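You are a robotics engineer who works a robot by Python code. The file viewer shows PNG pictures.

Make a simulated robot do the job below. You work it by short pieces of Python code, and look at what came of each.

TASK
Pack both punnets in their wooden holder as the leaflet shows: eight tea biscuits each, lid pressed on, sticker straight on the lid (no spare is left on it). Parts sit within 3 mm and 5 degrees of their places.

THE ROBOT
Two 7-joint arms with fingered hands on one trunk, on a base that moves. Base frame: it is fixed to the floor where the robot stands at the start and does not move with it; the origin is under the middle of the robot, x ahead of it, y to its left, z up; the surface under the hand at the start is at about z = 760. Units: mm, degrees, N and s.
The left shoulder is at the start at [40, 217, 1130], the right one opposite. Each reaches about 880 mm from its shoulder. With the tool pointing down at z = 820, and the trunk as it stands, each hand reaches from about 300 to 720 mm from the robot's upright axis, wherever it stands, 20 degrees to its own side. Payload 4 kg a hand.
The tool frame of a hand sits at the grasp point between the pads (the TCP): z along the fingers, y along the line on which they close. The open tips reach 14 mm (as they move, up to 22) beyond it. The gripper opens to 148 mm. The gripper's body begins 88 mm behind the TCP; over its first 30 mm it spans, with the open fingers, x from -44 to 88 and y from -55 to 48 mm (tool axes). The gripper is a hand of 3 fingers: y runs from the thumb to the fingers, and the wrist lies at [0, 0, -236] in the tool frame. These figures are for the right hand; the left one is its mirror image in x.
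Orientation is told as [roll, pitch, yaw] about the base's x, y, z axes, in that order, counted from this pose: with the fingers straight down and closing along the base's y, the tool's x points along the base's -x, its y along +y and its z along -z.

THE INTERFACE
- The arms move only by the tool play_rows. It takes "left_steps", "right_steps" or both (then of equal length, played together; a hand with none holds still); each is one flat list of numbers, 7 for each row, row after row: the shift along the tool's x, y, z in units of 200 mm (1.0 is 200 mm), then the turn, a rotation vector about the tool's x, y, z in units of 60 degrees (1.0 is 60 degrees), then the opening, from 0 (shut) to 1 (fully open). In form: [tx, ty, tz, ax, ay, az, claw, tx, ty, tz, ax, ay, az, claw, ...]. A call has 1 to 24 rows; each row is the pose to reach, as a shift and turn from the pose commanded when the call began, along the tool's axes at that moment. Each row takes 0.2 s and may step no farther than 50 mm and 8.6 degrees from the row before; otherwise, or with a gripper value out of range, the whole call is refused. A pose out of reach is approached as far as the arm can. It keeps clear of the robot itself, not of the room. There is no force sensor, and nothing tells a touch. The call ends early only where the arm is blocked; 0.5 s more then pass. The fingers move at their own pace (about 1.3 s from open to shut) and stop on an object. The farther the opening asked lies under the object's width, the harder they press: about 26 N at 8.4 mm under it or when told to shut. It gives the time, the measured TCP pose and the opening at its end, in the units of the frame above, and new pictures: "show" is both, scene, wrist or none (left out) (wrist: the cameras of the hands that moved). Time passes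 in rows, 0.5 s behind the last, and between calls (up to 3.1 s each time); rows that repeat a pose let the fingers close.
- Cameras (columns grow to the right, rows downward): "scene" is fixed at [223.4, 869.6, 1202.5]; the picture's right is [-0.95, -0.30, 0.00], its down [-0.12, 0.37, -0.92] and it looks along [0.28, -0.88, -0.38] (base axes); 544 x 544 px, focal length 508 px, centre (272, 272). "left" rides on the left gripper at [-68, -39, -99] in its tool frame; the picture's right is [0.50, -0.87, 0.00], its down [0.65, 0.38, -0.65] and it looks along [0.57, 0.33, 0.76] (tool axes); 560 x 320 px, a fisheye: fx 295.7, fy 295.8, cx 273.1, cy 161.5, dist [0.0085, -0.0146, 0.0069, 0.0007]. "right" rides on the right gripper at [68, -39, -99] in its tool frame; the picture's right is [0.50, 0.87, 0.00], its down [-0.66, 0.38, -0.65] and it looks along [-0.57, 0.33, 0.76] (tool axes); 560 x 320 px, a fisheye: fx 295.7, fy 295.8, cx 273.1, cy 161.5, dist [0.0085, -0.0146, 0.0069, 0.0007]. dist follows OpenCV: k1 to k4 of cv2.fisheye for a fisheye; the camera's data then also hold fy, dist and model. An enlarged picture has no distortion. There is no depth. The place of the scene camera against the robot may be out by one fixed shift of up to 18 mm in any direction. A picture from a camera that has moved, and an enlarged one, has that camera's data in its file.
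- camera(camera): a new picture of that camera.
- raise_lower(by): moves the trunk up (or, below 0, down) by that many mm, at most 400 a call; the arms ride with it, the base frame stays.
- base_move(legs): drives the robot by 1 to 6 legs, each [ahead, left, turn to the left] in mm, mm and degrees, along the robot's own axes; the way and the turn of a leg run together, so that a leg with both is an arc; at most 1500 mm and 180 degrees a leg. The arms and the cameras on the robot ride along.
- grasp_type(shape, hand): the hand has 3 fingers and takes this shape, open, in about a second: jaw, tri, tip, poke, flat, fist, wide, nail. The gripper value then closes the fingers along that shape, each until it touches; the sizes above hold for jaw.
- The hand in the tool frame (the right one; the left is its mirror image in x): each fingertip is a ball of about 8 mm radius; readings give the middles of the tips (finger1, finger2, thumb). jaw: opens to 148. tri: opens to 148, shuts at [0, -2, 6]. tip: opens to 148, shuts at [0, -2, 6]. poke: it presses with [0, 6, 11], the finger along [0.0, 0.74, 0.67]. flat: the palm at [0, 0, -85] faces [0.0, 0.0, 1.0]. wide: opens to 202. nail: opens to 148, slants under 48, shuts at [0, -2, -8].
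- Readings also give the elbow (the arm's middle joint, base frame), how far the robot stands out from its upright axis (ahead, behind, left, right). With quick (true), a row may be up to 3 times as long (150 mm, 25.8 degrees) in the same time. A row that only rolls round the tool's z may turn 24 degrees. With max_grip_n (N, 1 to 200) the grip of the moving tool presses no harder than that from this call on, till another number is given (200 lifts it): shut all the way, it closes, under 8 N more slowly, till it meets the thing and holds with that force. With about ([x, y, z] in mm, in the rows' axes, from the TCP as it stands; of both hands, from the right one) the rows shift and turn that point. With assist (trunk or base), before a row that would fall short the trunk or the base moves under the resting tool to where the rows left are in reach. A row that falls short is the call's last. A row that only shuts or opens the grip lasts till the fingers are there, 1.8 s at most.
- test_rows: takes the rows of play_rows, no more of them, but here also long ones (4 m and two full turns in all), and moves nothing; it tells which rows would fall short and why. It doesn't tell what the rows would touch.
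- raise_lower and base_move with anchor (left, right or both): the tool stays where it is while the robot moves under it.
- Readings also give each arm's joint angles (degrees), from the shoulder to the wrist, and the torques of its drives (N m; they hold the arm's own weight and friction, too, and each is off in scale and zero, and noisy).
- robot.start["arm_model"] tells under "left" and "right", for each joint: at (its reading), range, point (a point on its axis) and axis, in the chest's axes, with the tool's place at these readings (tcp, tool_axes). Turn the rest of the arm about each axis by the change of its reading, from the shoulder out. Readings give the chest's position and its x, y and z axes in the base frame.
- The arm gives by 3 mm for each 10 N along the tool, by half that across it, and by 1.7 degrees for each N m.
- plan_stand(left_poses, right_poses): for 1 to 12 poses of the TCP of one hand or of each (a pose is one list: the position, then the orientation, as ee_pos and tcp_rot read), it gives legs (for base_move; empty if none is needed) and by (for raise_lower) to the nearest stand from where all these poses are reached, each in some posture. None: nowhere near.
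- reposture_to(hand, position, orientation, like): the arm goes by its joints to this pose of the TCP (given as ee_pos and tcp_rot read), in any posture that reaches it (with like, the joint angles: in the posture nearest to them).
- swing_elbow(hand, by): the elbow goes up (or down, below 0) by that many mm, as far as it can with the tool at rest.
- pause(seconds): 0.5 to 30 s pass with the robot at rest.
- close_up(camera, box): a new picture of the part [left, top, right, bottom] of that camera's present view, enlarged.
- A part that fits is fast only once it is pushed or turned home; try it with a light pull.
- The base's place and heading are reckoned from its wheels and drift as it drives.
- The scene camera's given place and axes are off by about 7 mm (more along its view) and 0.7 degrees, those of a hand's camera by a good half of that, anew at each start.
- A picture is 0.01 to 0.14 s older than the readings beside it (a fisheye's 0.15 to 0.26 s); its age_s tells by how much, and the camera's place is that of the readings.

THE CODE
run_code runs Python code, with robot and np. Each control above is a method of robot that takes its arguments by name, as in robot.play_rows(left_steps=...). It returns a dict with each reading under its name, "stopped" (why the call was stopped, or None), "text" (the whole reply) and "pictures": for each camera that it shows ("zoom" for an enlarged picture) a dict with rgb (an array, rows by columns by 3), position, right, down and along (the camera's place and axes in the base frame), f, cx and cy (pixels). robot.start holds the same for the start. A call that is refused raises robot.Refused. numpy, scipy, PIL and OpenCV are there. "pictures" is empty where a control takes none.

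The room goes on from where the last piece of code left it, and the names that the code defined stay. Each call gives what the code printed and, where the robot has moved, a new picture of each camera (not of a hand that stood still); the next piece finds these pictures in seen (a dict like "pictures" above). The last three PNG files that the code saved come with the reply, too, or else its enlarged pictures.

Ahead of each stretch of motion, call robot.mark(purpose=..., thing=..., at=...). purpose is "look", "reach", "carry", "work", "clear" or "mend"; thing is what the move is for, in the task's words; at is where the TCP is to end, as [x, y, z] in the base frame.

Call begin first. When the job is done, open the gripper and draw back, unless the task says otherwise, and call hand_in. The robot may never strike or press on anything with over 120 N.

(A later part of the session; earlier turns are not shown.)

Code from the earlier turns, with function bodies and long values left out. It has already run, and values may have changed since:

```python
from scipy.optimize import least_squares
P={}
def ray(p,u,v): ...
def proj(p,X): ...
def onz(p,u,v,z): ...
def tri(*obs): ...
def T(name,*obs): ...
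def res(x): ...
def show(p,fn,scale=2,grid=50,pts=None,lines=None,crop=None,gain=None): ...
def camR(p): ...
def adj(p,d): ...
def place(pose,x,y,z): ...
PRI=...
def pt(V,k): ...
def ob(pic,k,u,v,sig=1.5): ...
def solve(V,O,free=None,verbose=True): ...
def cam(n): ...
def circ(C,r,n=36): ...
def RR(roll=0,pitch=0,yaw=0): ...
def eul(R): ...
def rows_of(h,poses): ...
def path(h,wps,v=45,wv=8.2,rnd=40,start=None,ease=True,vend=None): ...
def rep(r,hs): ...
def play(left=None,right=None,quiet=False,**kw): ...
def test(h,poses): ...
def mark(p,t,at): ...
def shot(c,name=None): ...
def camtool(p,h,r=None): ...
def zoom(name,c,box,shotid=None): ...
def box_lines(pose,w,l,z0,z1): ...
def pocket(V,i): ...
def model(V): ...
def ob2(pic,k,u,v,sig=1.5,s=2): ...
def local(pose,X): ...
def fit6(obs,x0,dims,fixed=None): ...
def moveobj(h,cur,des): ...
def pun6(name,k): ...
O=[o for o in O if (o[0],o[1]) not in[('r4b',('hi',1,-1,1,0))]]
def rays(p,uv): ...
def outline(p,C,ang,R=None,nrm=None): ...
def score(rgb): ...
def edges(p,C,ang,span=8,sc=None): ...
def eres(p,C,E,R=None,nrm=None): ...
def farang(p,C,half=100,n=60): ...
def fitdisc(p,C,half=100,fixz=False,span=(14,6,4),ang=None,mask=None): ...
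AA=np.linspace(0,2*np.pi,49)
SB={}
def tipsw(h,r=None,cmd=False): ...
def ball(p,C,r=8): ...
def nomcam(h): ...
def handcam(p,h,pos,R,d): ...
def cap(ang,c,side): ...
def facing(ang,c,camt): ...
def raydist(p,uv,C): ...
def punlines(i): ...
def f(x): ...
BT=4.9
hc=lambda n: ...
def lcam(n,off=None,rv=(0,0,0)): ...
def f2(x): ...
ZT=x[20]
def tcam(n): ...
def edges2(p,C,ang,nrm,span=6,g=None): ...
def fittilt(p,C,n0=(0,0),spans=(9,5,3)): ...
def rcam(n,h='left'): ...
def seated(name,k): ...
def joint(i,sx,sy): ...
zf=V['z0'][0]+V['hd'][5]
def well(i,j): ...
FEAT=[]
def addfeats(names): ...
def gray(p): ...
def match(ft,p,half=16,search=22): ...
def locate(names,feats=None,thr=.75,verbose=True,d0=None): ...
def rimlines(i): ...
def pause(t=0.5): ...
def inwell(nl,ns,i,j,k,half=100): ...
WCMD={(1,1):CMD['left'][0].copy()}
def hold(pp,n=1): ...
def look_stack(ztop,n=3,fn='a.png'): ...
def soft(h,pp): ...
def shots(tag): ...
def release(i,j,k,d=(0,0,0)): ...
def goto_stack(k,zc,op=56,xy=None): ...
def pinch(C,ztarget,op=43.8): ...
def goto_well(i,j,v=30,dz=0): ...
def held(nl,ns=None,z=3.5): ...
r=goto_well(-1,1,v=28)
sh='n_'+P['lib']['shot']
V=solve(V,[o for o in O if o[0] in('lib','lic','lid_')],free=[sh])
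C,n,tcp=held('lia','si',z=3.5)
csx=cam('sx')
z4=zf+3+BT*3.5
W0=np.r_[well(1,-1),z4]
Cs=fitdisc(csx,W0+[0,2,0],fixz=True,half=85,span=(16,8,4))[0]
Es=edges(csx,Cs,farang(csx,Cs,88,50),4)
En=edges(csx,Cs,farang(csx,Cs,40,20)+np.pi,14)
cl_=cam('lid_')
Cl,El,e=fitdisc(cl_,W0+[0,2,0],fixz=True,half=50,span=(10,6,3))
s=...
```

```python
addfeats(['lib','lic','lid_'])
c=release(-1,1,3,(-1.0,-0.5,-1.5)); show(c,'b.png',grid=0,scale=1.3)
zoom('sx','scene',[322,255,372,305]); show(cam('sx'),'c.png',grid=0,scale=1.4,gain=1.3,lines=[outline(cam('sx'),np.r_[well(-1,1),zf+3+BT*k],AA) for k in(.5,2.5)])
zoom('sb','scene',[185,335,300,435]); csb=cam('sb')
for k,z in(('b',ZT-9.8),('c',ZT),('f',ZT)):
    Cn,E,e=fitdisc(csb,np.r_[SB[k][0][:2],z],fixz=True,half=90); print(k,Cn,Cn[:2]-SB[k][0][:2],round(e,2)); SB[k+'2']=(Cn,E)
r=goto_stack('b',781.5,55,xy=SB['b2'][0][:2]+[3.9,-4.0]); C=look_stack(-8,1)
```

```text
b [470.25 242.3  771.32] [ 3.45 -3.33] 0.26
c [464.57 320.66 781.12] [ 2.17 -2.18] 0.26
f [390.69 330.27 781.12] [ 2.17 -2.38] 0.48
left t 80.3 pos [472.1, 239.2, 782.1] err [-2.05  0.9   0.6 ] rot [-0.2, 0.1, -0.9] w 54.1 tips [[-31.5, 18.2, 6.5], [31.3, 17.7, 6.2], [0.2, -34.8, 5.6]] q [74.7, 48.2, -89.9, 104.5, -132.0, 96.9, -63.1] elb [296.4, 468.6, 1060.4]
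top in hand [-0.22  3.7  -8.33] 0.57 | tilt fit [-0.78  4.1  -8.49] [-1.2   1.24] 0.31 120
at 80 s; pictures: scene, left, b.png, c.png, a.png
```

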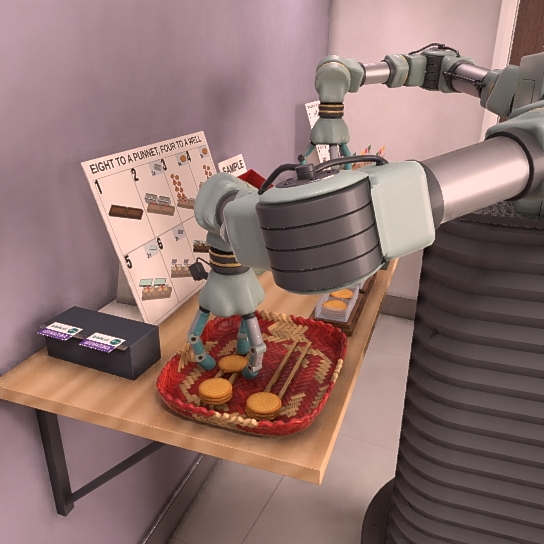

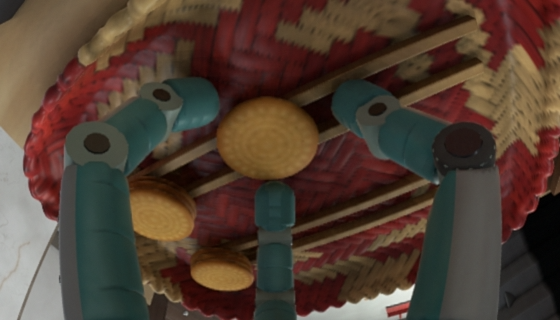

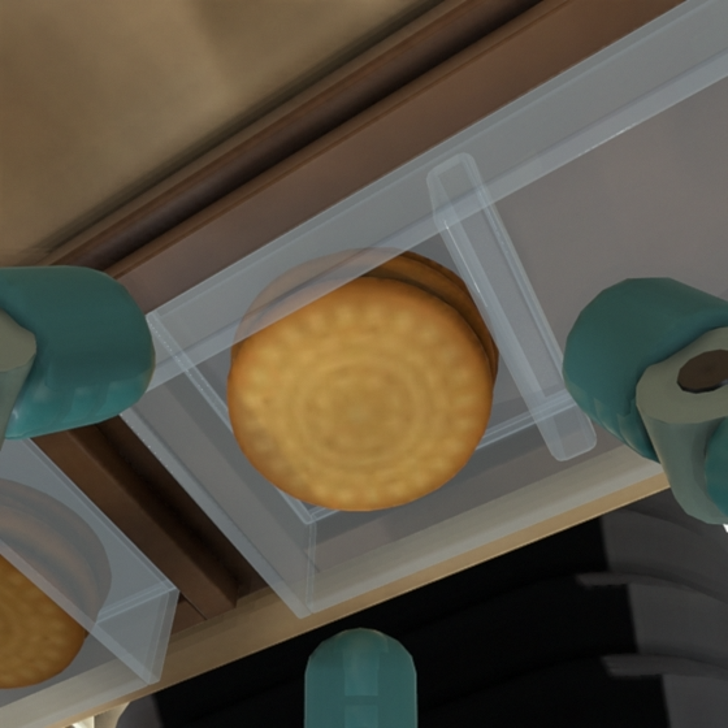

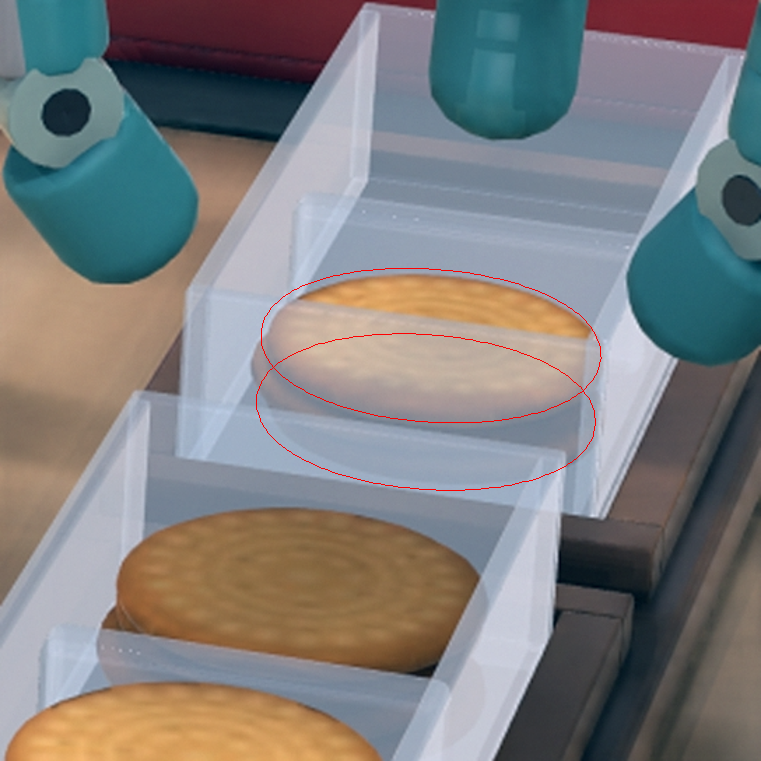

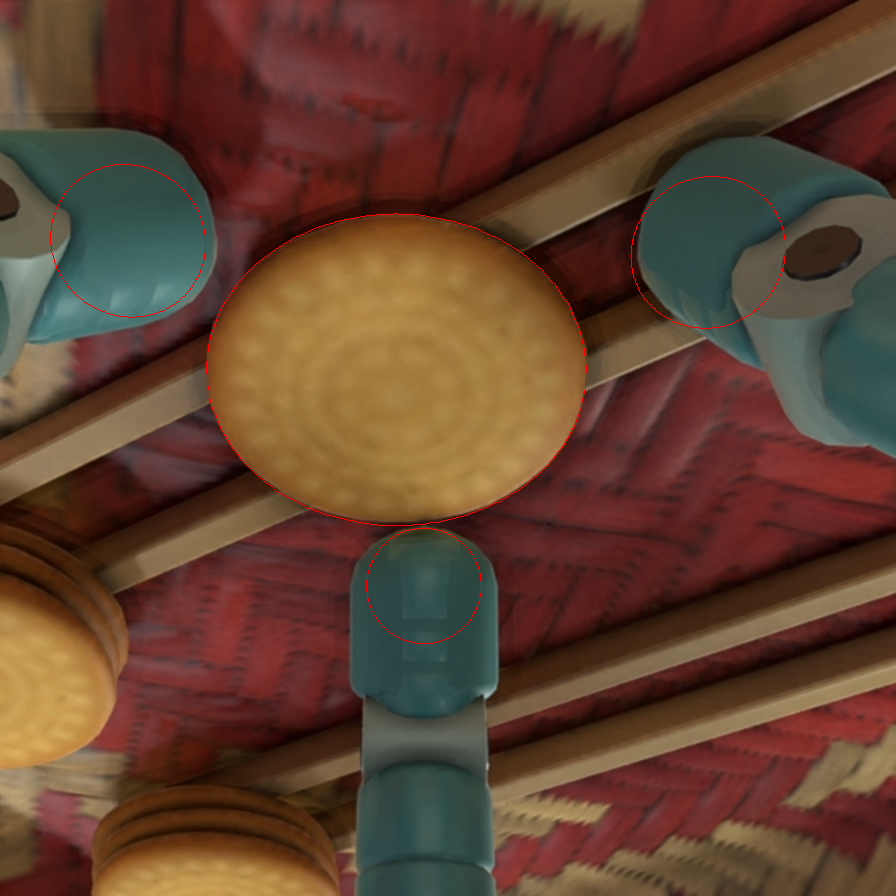

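```python
r=pinch([-0.5,3.9,-8.4],-7.4); rep(r,['left'])
r=goto_well(-1,1,v=32)
zoom('lja','left',[170,20,450,300]);zoom('ljb','left',[340,0,500,130]);zoom('ljc','left',[165,10,345,190]);zoom('ljd','left',[60,110,240,270]);zoom('sh','scene',[305,240,385,320])
def locate(names,feats=None,thr=.75,verbose=True,d0=None):
    c=names[0][0]; d=np.zeros(6) if d0 is None else np.array(d0,float); dp=d.copy()
    for it in range(2):
        Ms=[]
        for n in names:
            p=adj(P[n],V[c]+d)
            for ft in (feats or FEAT):
                m=match(ft,p,search=26 if it==0 else 6)
                if m and m[1]>thr: Ms.append((n,ft[0],m[0],m[1]))
        f=lambda d:np.r_[np.concatenate([(proj(adj(P[n],V[c]+d),X)[0]-uv)/1.0 for n,X,uv,_ in Ms]),(d-dp)[:3]/2.5,(d-dp)[3:]/.2]
        s=least_squares(f,d,loss='soft_l1' if it==0 else 'cauchy',f_scale=1.5); d=s.x
    if verbose: print('located',len(Ms),'d',d,'res',np.round(np.linalg.norm(s.fun[:-6].reshape(-1,2),axis=1),1))
    V['n_'+P[names[0]]['shot']]=d; PRI['n_'+P[names[0]]['shot']]=(np.zeros(6),np.array([2.5,2.5,2.5,.25,.25,.25]))
    return d
locate(['ljb','ljc','ljd'],feats=[f for f in FEAT if f[3] in('lib','lic','lid_')],d0=V['n_tl75.1']); C,n,tcp=held('lja','sh',z=-6.5); print('to well',well(-1,1)-C[:2])
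show(cam('lja'),'a.png',lines=model(V)[-4:]+rimlines(-1)+[outline(cam('lja'),C,AA)],gain=1.2,grid=0,scale=1.6)
show(cam('sh'),'b.png',lines=[outline(cam('sh'),C,AA)],grid=0,scale=1.6)
```

```text
left t 81.8 pos [472.6, 241.6, 780.0] err [-1.12 -0.61 -0.5 ] rot [-0.1, 0.1, -0.9] w 42.8 tips [[-25.2, 15.2, 5.7], [26.0, 14.9, 6.0], [-0.1, -29.9, 6.0]] q [74.5, 48.6, -89.9, 104.6, -131.9, 96.6, -63.4] elb [296.6, 468.7, 1058.8]
left t 86.1 pos [356.6, -112.6, 817.7] err [-0.24 -0.02 -0.3 ] rot [-0.2, 0.0, -0.9] w 43.7 tips [[-25.2, 15.2, 5.7], [26.0, 14.9, 6.0], [-0.1, -29.9, 6.0]] q [76.3, -1.0, -89.8, 104.3, -141.2, 113.6, -23.6] elb [392.0, 180.4, 1044.4]
located 10 d [-1.62 -0.53  2.03 -0.3   0.14  0.11] res [0.6 3.  2.6 3.2 0.7 1.3 1.  0.4 0.8 1.2]
in hand [ 0.09 -0.58 -6.3 ] [-0.67  0.2 ] e 0.26 103 | world [ 354.81 -112.98  810.57] tcp [ 354.72 -112.43  816.88] tcp-cmd [-2.12  0.15 -1.12]
  scene ray at that y [ 354.78 -112.98  810.08] 0.25 60
to well [0.62 1.04]
at 86 s; pictures: scene, left, a.png, b.png
```

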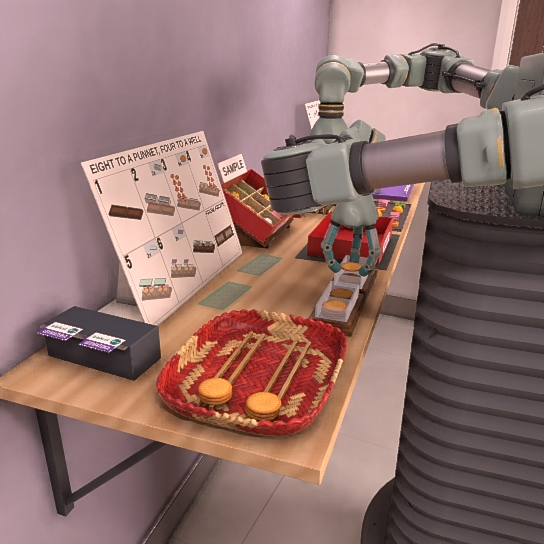

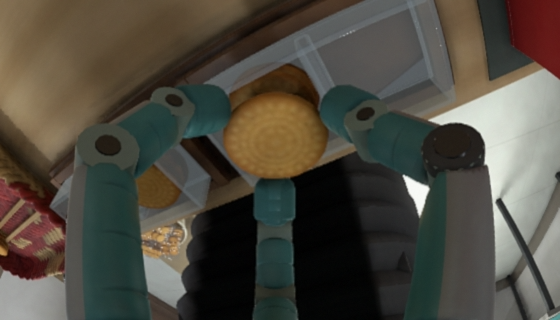

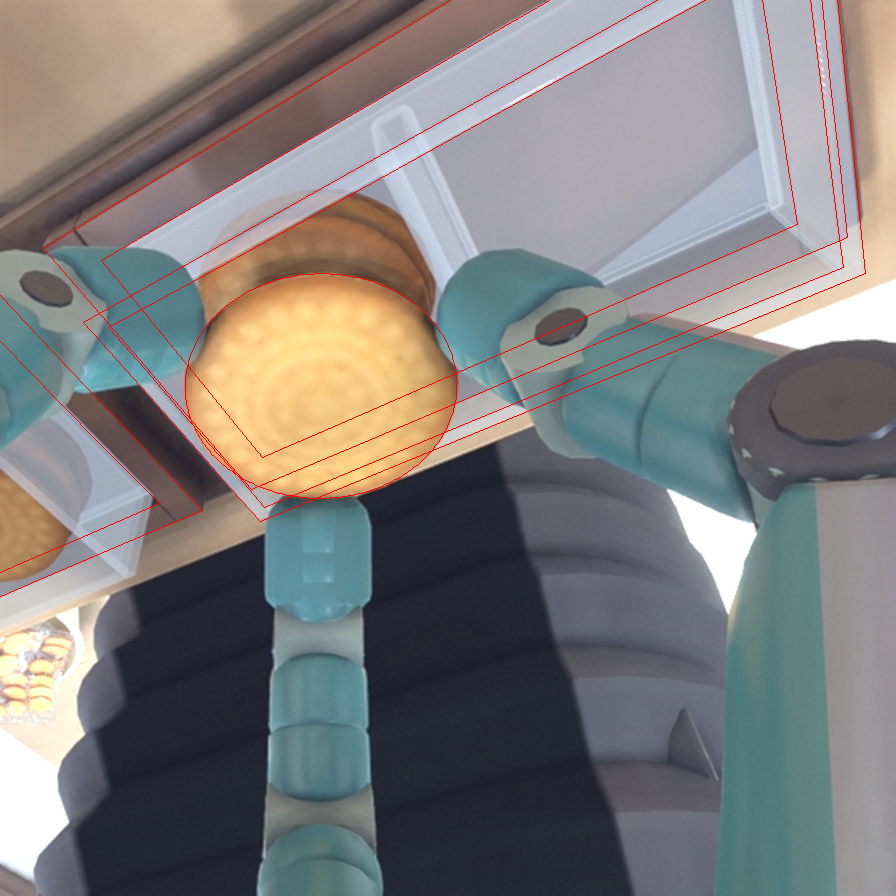

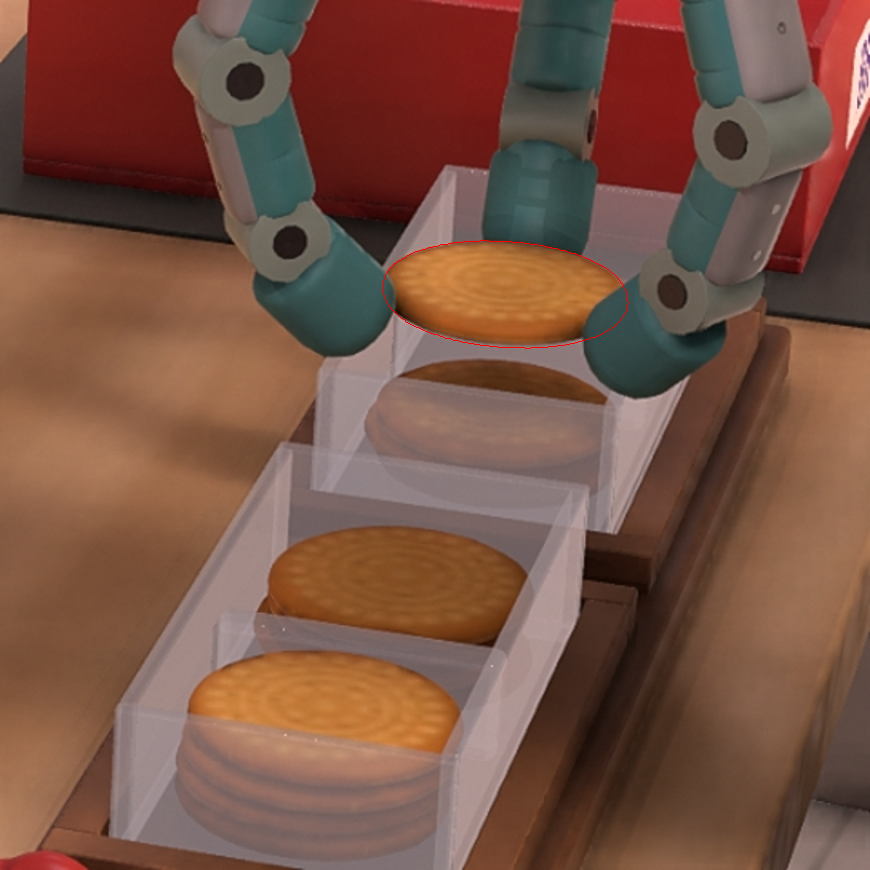

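```python
locate(['lw'],feats=[f for f in FEAT if f[3] in('lib','lic','lid_')],d0=V['n_tl75.1'],thr=.6); c=cam('lw')
show(c,'a.png',grid=50,gain=1.6,scale=3,crop=(130,130,450,450),lines=rimlines(-1)+[outline(c,np.r_[well(-1,1),zf+3+BT*(k+.5)-.5],AA) for k in range(3)])
```

```text
located 3 d [-1.82 -1.03 -1.16 -0.25  0.03  0.05] res [0.6 0.6 1.3]
at 86 s; pictures: a.png
```

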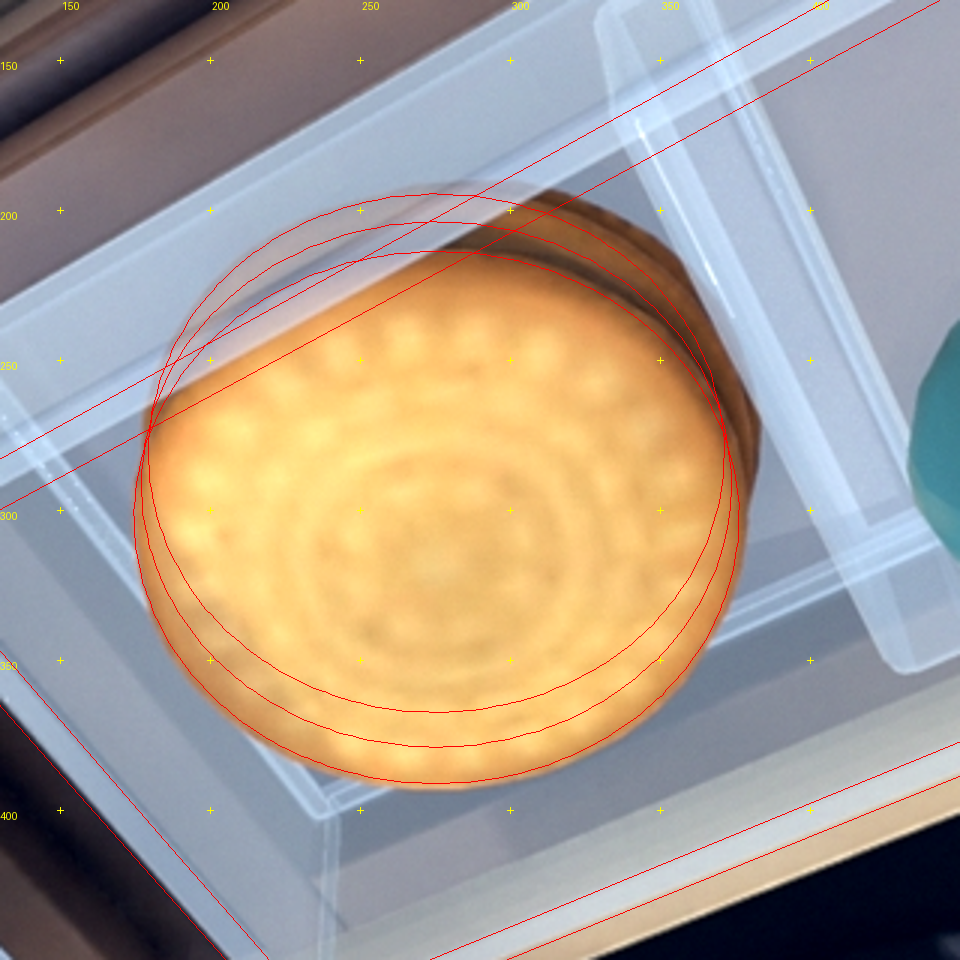

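```python
P['lw3']=P['lw']; show(P['lw3'],'a.png',grid=50,gain=1.6)
zoom('lk','left',[255,45,335,125]); show(cam('lk'),'b.png',grid=50,gain=2,lines=[outline(cam('lk'),np.r_[well(-1,1),zf+3+BT*(k+.5)-.5],AA) for k in range(3)])
```

```text
at 86 s; pictures: a.png, b.png
```

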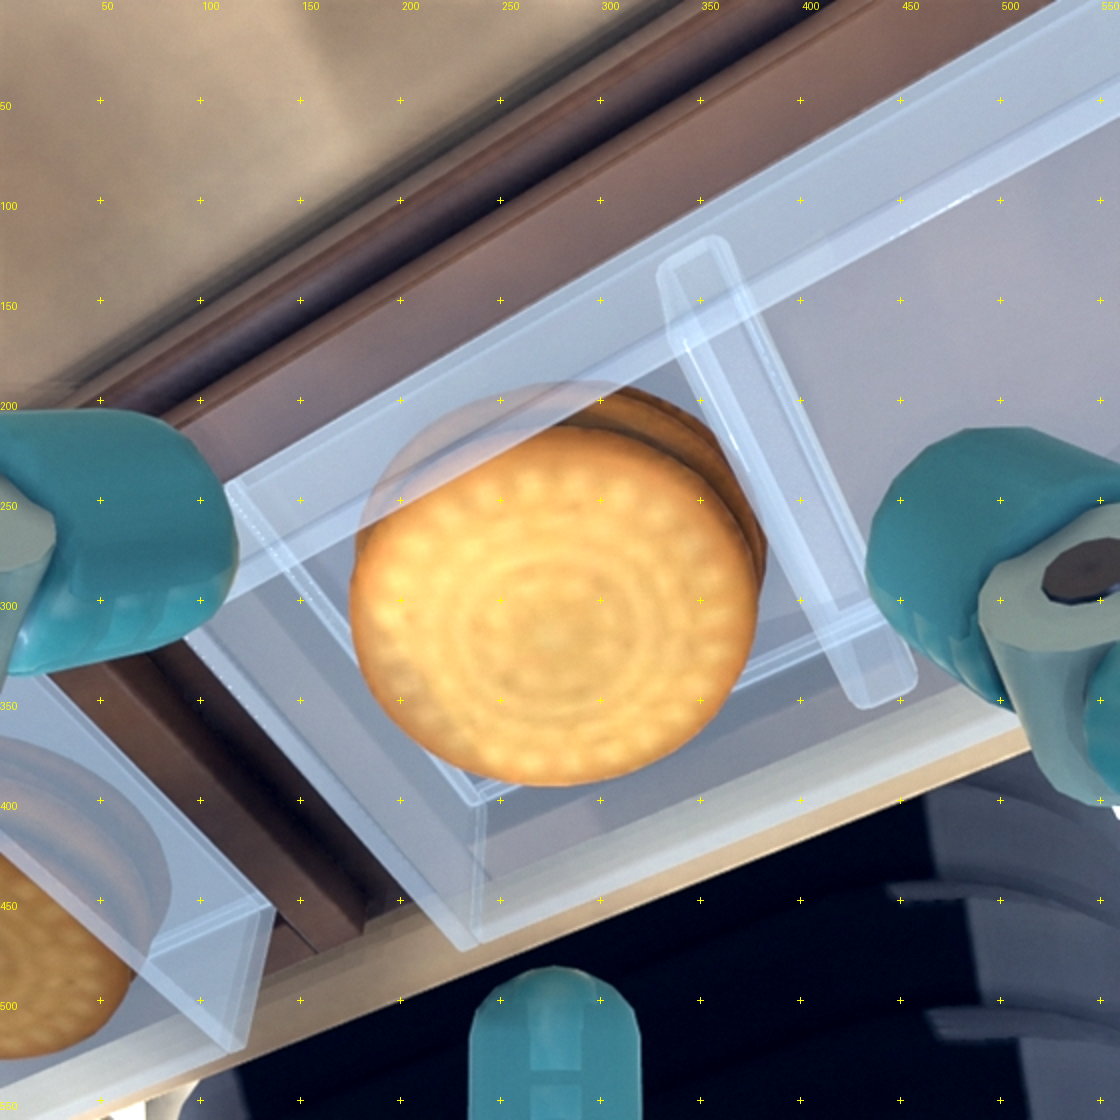

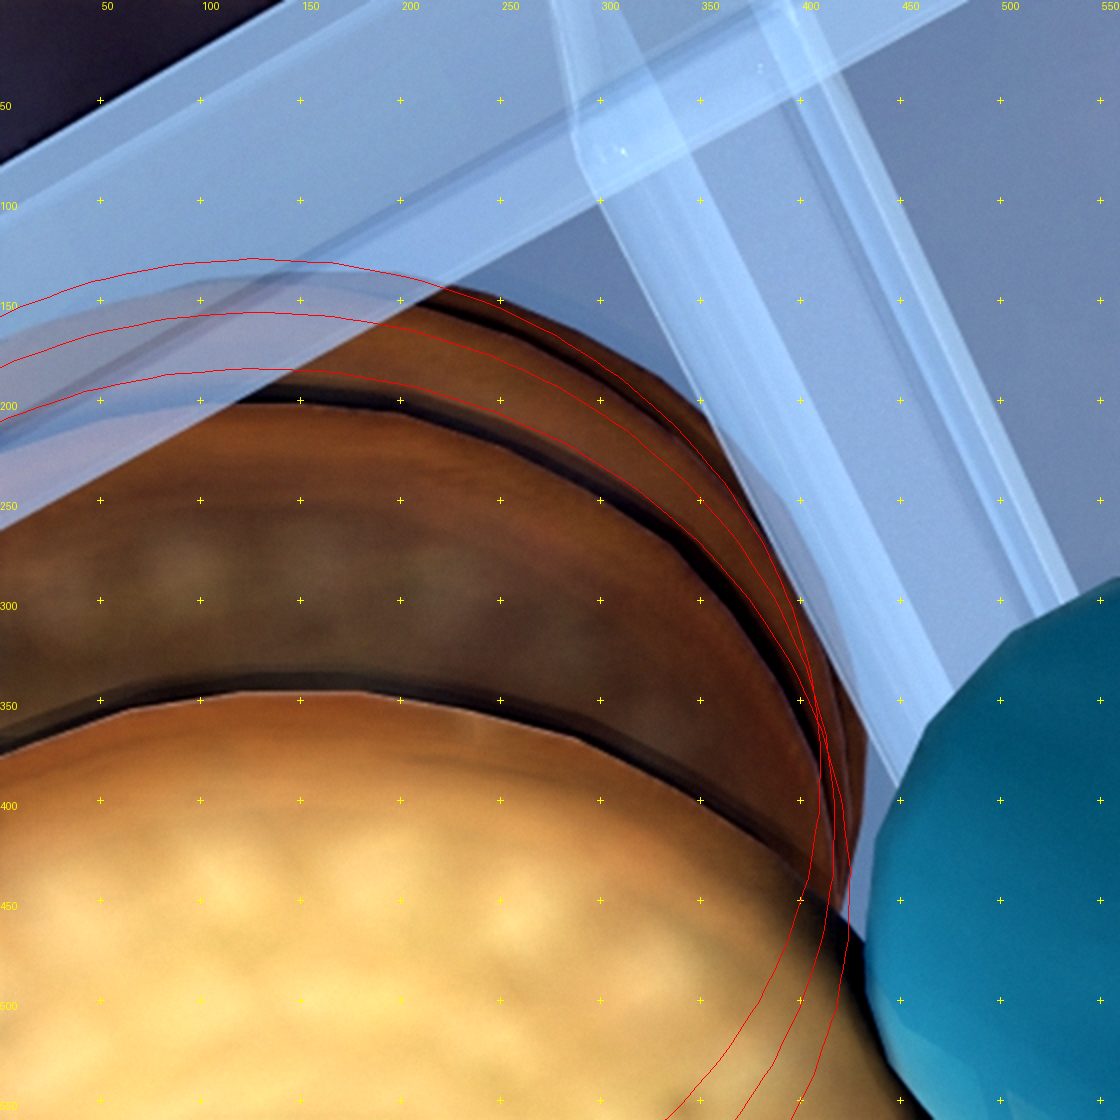

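```python
c=release(-1,1,4,(0.6,1.0,0)); P['lw3b']=P['lw']; show(c,'b.png',grid=0,scale=1.3)
zoom('sx','scene',[322,255,372,305]); show(cam('sx'),'c.png',grid=0,scale=1.4,gain=1.3,lines=[outline(cam('sx'),np.r_[well(-1,1),zf+3+BT*3.5-.8],AA)])
r=goto_stack('f',785.5,57,xy=SB['f2'][0][:2]+[2.5,-1.0]); C=look_stack(-4,3)
```

```text
left t 92.0 pos [392.7, 330.0, 785.6] err [-0.49  0.73  0.1 ] rot [0.0, -0.1, -0.9] w 57.0 tips [[-32.1, 18.5, 6.5], [30.9, 17.7, 5.0], [0.3, -36.9, 5.3]] q [73.1, 67.2, -91.8, 118.3, -131.3, 92.1, -65.7] elb [202.9, 540.7, 1080.4]
top in hand [-0.13  1.27 -3.15] 0.49 | tilt fit [ 0.02  1.53 -3.13] [0.9  1.65] 0.25 110
at 92 s; pictures: scene, left, b.png, c.png, a.png
```

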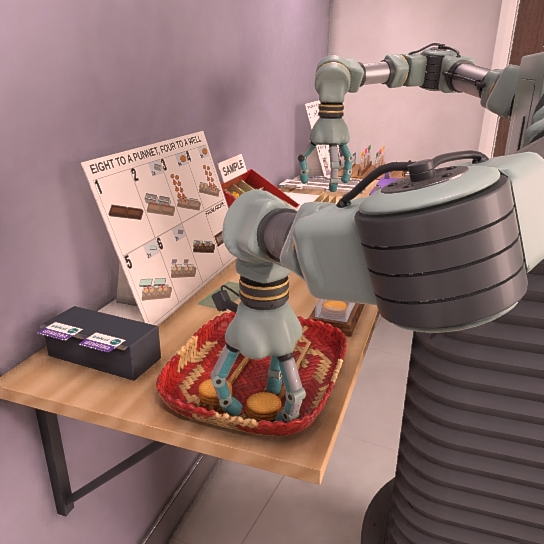

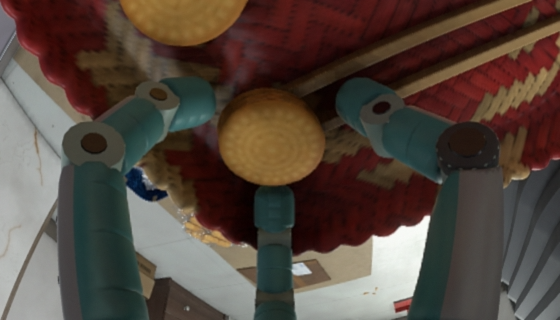

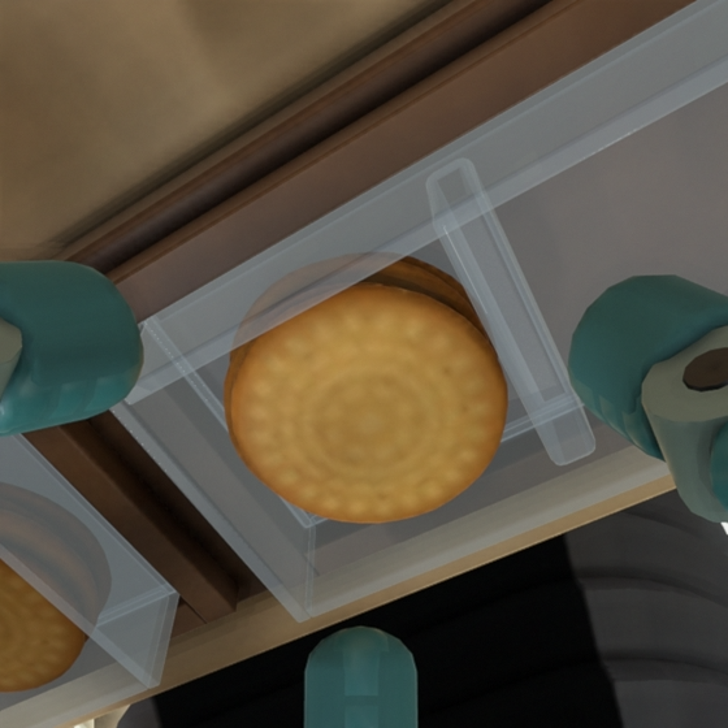

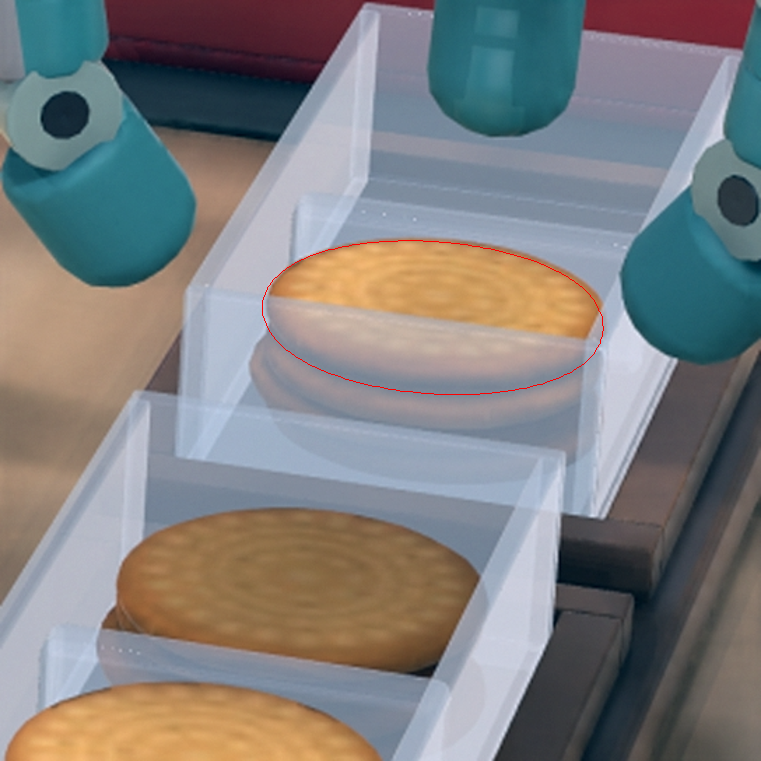

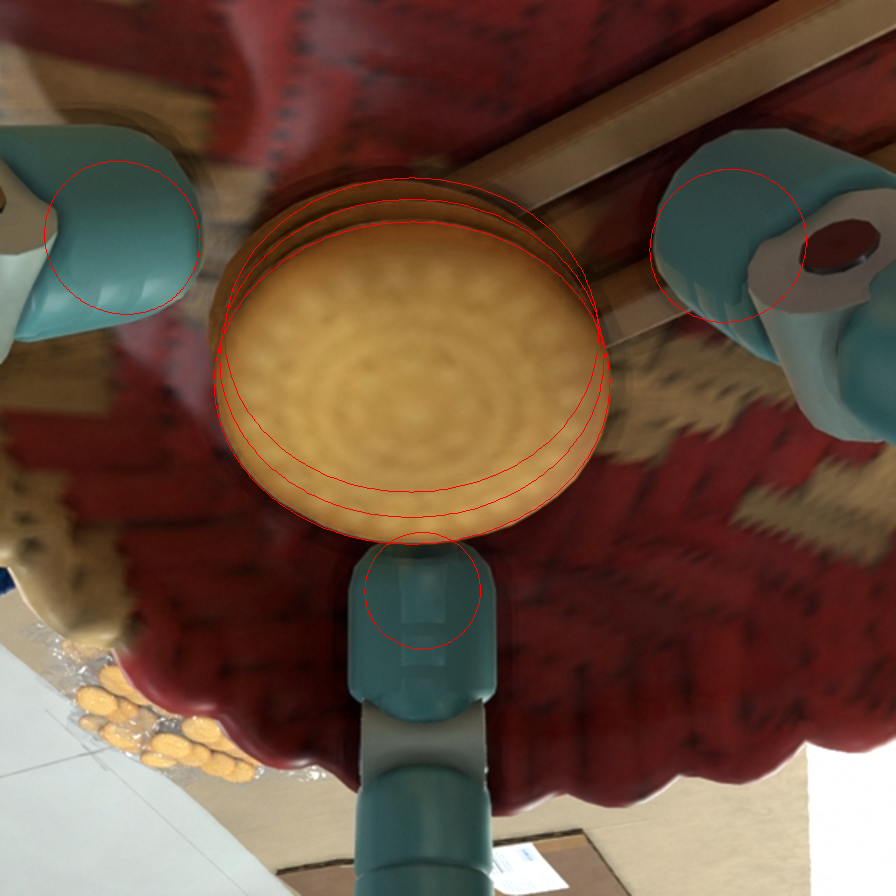

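```python
r=pinch([0.1,1.6,-3.1],-4.0); rep(r,['left'])
WCMD[(-1,-1)]=WCMD[(-1,1)]+np.r_[well(-1,-1)-well(-1,1),0.6]
r=goto_well(-1,-1,v=34)
zoom('lma','left',[170,20,450,300]);zoom('lme','left',[220,0,410,150]); zoom('lmf','left',[100,100,240,240]);zoom('sm','scene',[312,232,392,312])
sh='n_'+P['lma']['shot']; V[sh]=np.array([-1.5,1,1.5,-.3,0,0]); PRI[sh]=(V[sh].copy(),np.array([3,3,3,.3,.3,.3]))
for n_,fn in(('lme','a.png'),('lmf','b.png')): show(cam(n_),fn,lines=model(V)[-4:]+rimlines(1)+rimlines(-1),gain=1.4)
```

```text
left t 93.8 pos [392.7, 331.9, 786.5] err [-0.62  1.03  0.1 ] rot [0.0, -0.1, -0.9] w 44.4 tips [[-24.2, 13.8, 5.6], [25.7, 14.7, 4.9], [-0.3, -30.1, 5.9]] q [73.2, 67.4, -91.7, 118.3, -131.2, 92.2, -66.0] elb [199.9, 543.6, 1080.8]
left t 98.4 pos [356.3, -168.2, 817.6] err [-0.12  0.97 -1.  ] rot [0.0, -0.1, -0.9] w 45.6 tips [[-25.7, 13.8, 5.2], [25.7, 14.7, 4.9], [-0.1, -30.3, 5.4]] q [76.5, -9.6, -90.0, 93.6, -140.4, 112.6, -24.9] elb [385.0, 125.1, 1047.8]
at 98 s; pictures: scene, left, a.png, b.png
```

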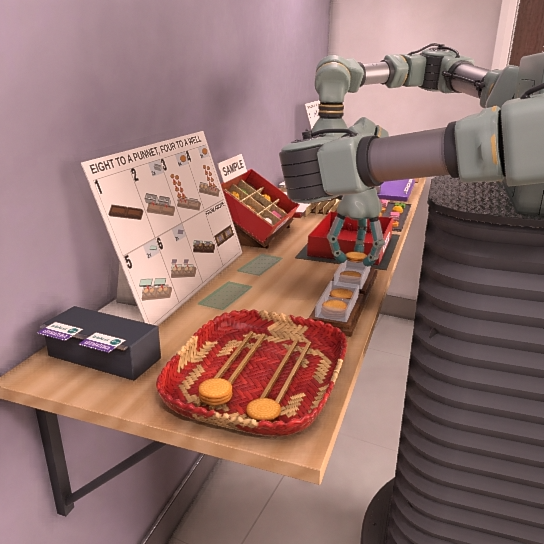

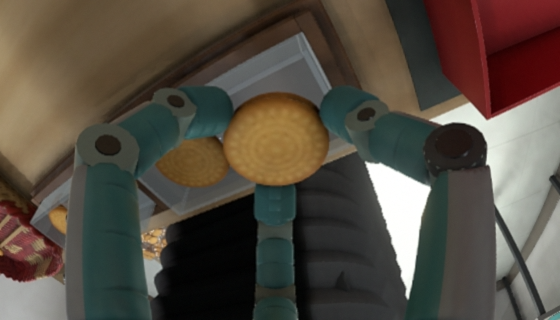

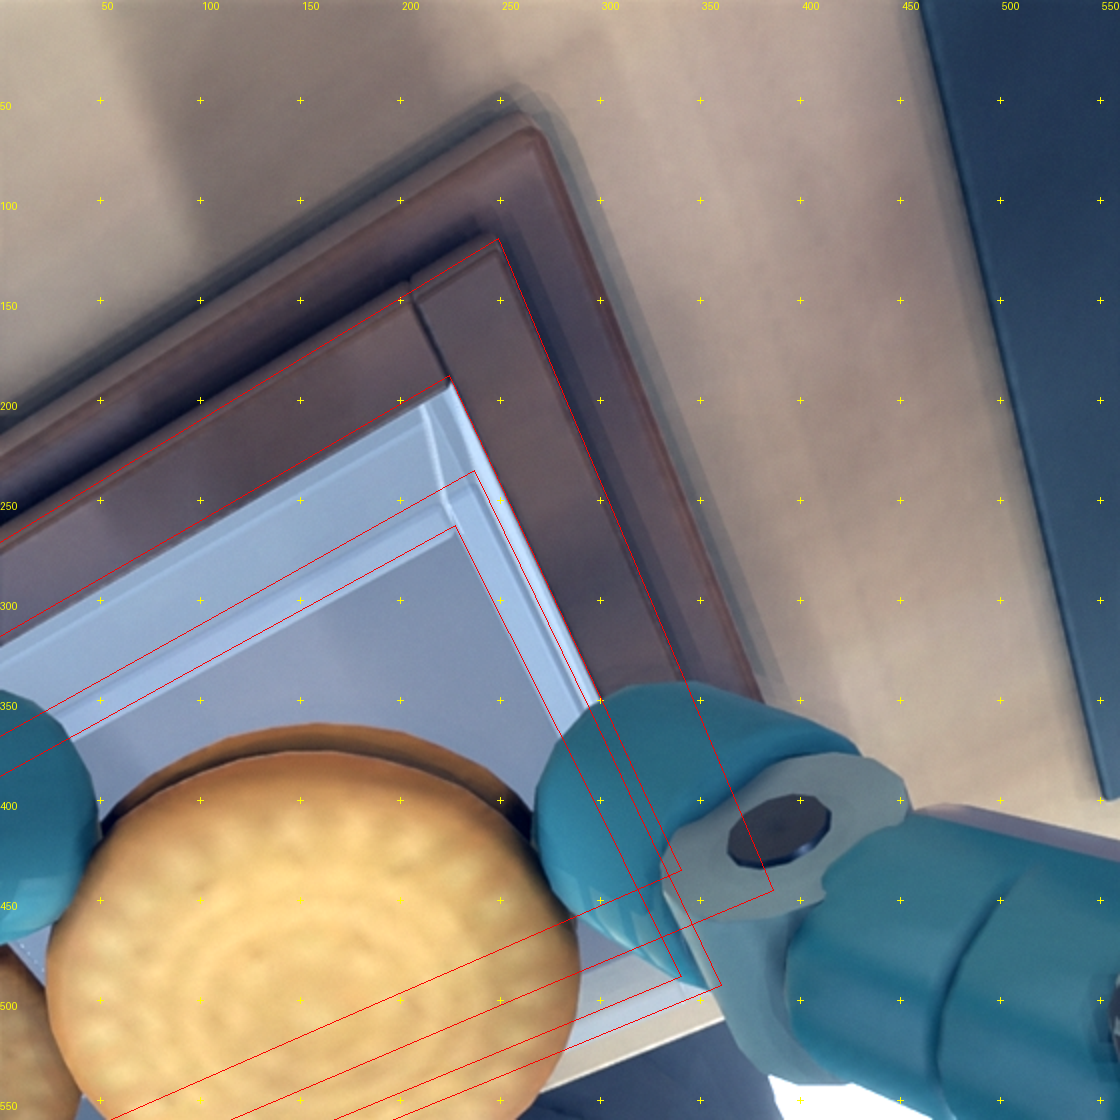

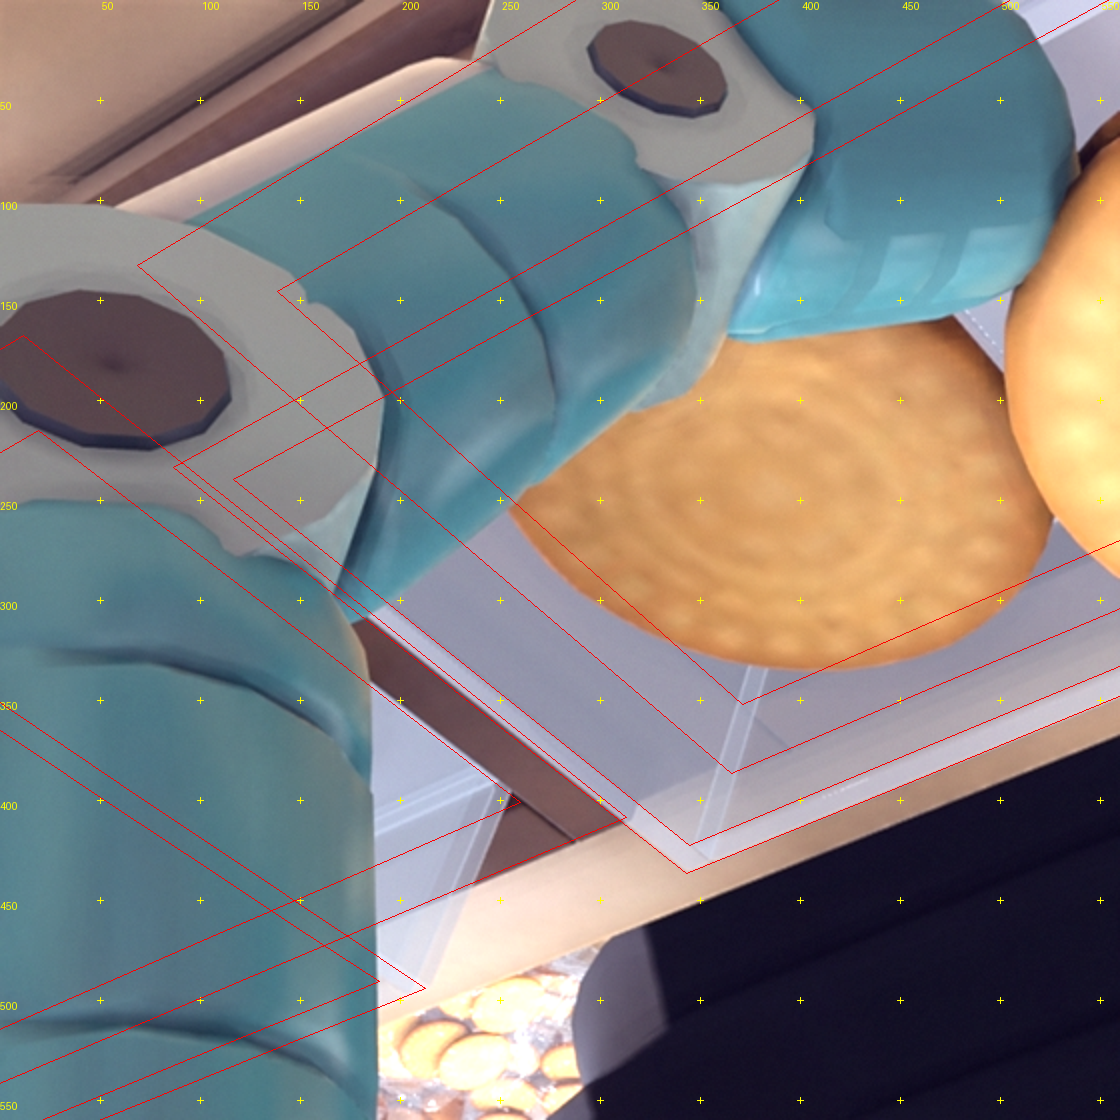

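```python
for n_,k,u,v in [('lme',('ho',-1,1,-1,1),498,249),('lme',joint(-1,1,-1),414,300),('lme',('hi',-1,1,-1,1),452,384),('lme',seated('w2',(1,-1,1)),474,480),
 ('lmf',seated('w2',(-1,1,1)),688,873),('lmf',seated('w1',(-1,-1,1)),427,990),('lmf',joint(1,-1,-1),577,843),('lmf',('hi',1,-1,-1,1),527,803),('lmf',('ho',1,-1,-1,1),629,819)]: ob2(n_,k,u,v)
V=solve(V,[o for o in O if o[0] in('lme','lmf')],free=[sh]); SHM=sh
C,n,tcp=held('lma','sm',z=-3); print('to well',well(-1,-1)-C[:2])
show(cam('sm'),'b.png',lines=rimlines(-1)+[outline(cam('sm'),C,AA)],grid=0,scale=1.7)
```

```text
cost 2.4151473036234155 9
n_tl98.4 [-1.27  0.76  0.83 -0.24 -0.11 -0.14] +- [0.61 0.7  0.44 0.22 0.21 0.15]
in hand [-1.12 -0.14 -3.69] [ 1.46 -0.57] e 0.25 115 | world [ 353.64 -168.39  814.36] tcp [ 354.74 -168.3   818.05] tcp-cmd [-1.67  0.87 -0.55]
  scene ray at that y [ 354.51 -168.39  813.6 ] 0.28 60
to well [ 0.1  -1.14]
at 98 s; pictures: b.png
```

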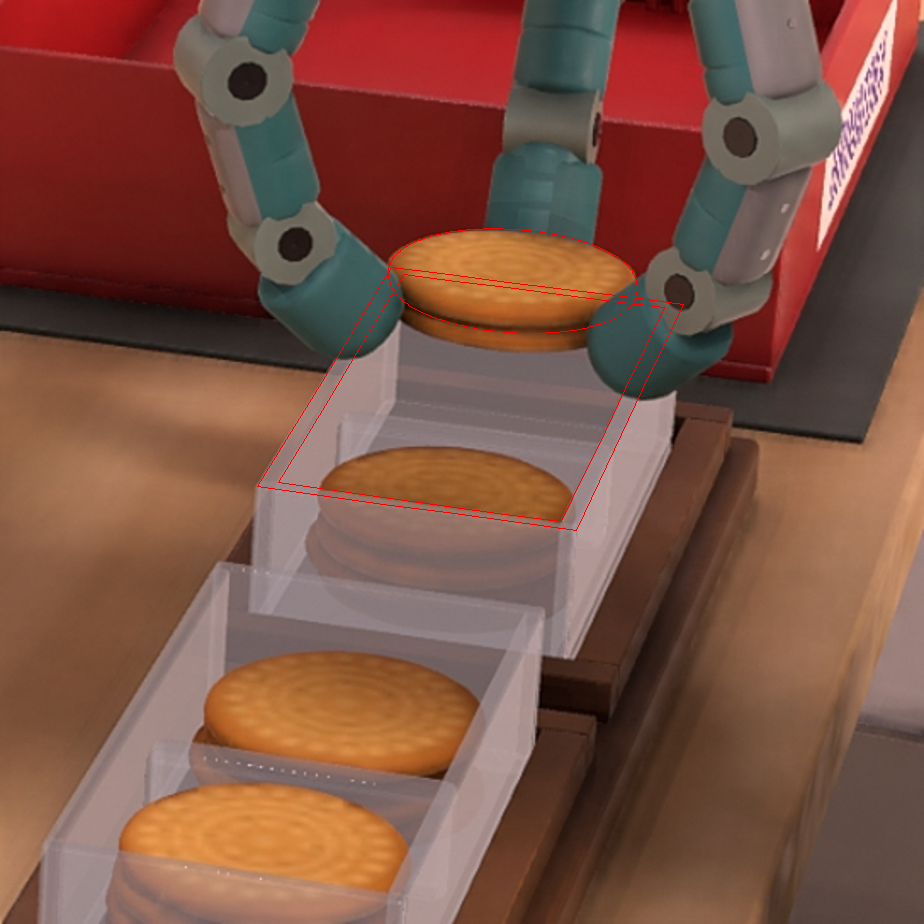

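```python
addfeats(['lme','lmf'])
c=release(-1,-1,2,(0.4,-0.5,-0.4)); P['lw4']=P['lw']; 
zoom('lne','left',[220,0,410,150]); zoom('lnf','left',[100,100,240,240])
locate(['lne','lnf'],feats=[f for f in FEAT if f[3] in('lme','lmf')],d0=V[SHM]); c=cam('lw4')
show(c,'b.png',grid=0,scale=1.8,gain=1.3,lines=rimlines(-1)+[outline(c,np.r_[well(-1,-1),zf+3+BT*(k+.5)-.5],AA) for k in range(2)])
zoom('sx','scene',[326,245,376,295]); show(cam('sx'),'c.png',grid=0,scale=1.4,gain=1.3,lines=[outline(cam('sx'),np.r_[well(-1,-1),zf+3+BT*1.5-.6],AA)])
r=goto_stack('c',786.0,57,xy=SB['c2'][0][:2]+[3.3,0.3]); C=look_stack(-4,3)
```

```text
located 8 d [-1.24 -0.34  2.94 -0.02 -0.09 -0.1 ] res [1.1 0.3 0.5 0.5 4.4 0.4 0.6 4.2]
left t 104.7 pos [468.2, 321.9, 785.6] err [ 0.33  0.94 -0.4 ] rot [0.0, -0.1, -0.9] w 58.3 tips [[-30.9, 17.5, 6.4], [30.9, 18.2, 5.4], [0.0, -37.3, 5.9]] q [75.3, 57.9, -90.7, 102.3, -128.0, 93.4, -73.5] elb [252.1, 509.0, 1077.6]
top in hand [-0.81 -1.83 -5.41] 0.55 | tilt fit [-1.31 -1.15 -5.98] [0.54 1.95] 0.24 114
at 105 s; pictures: scene, left, b.png, c.png, a.png
```

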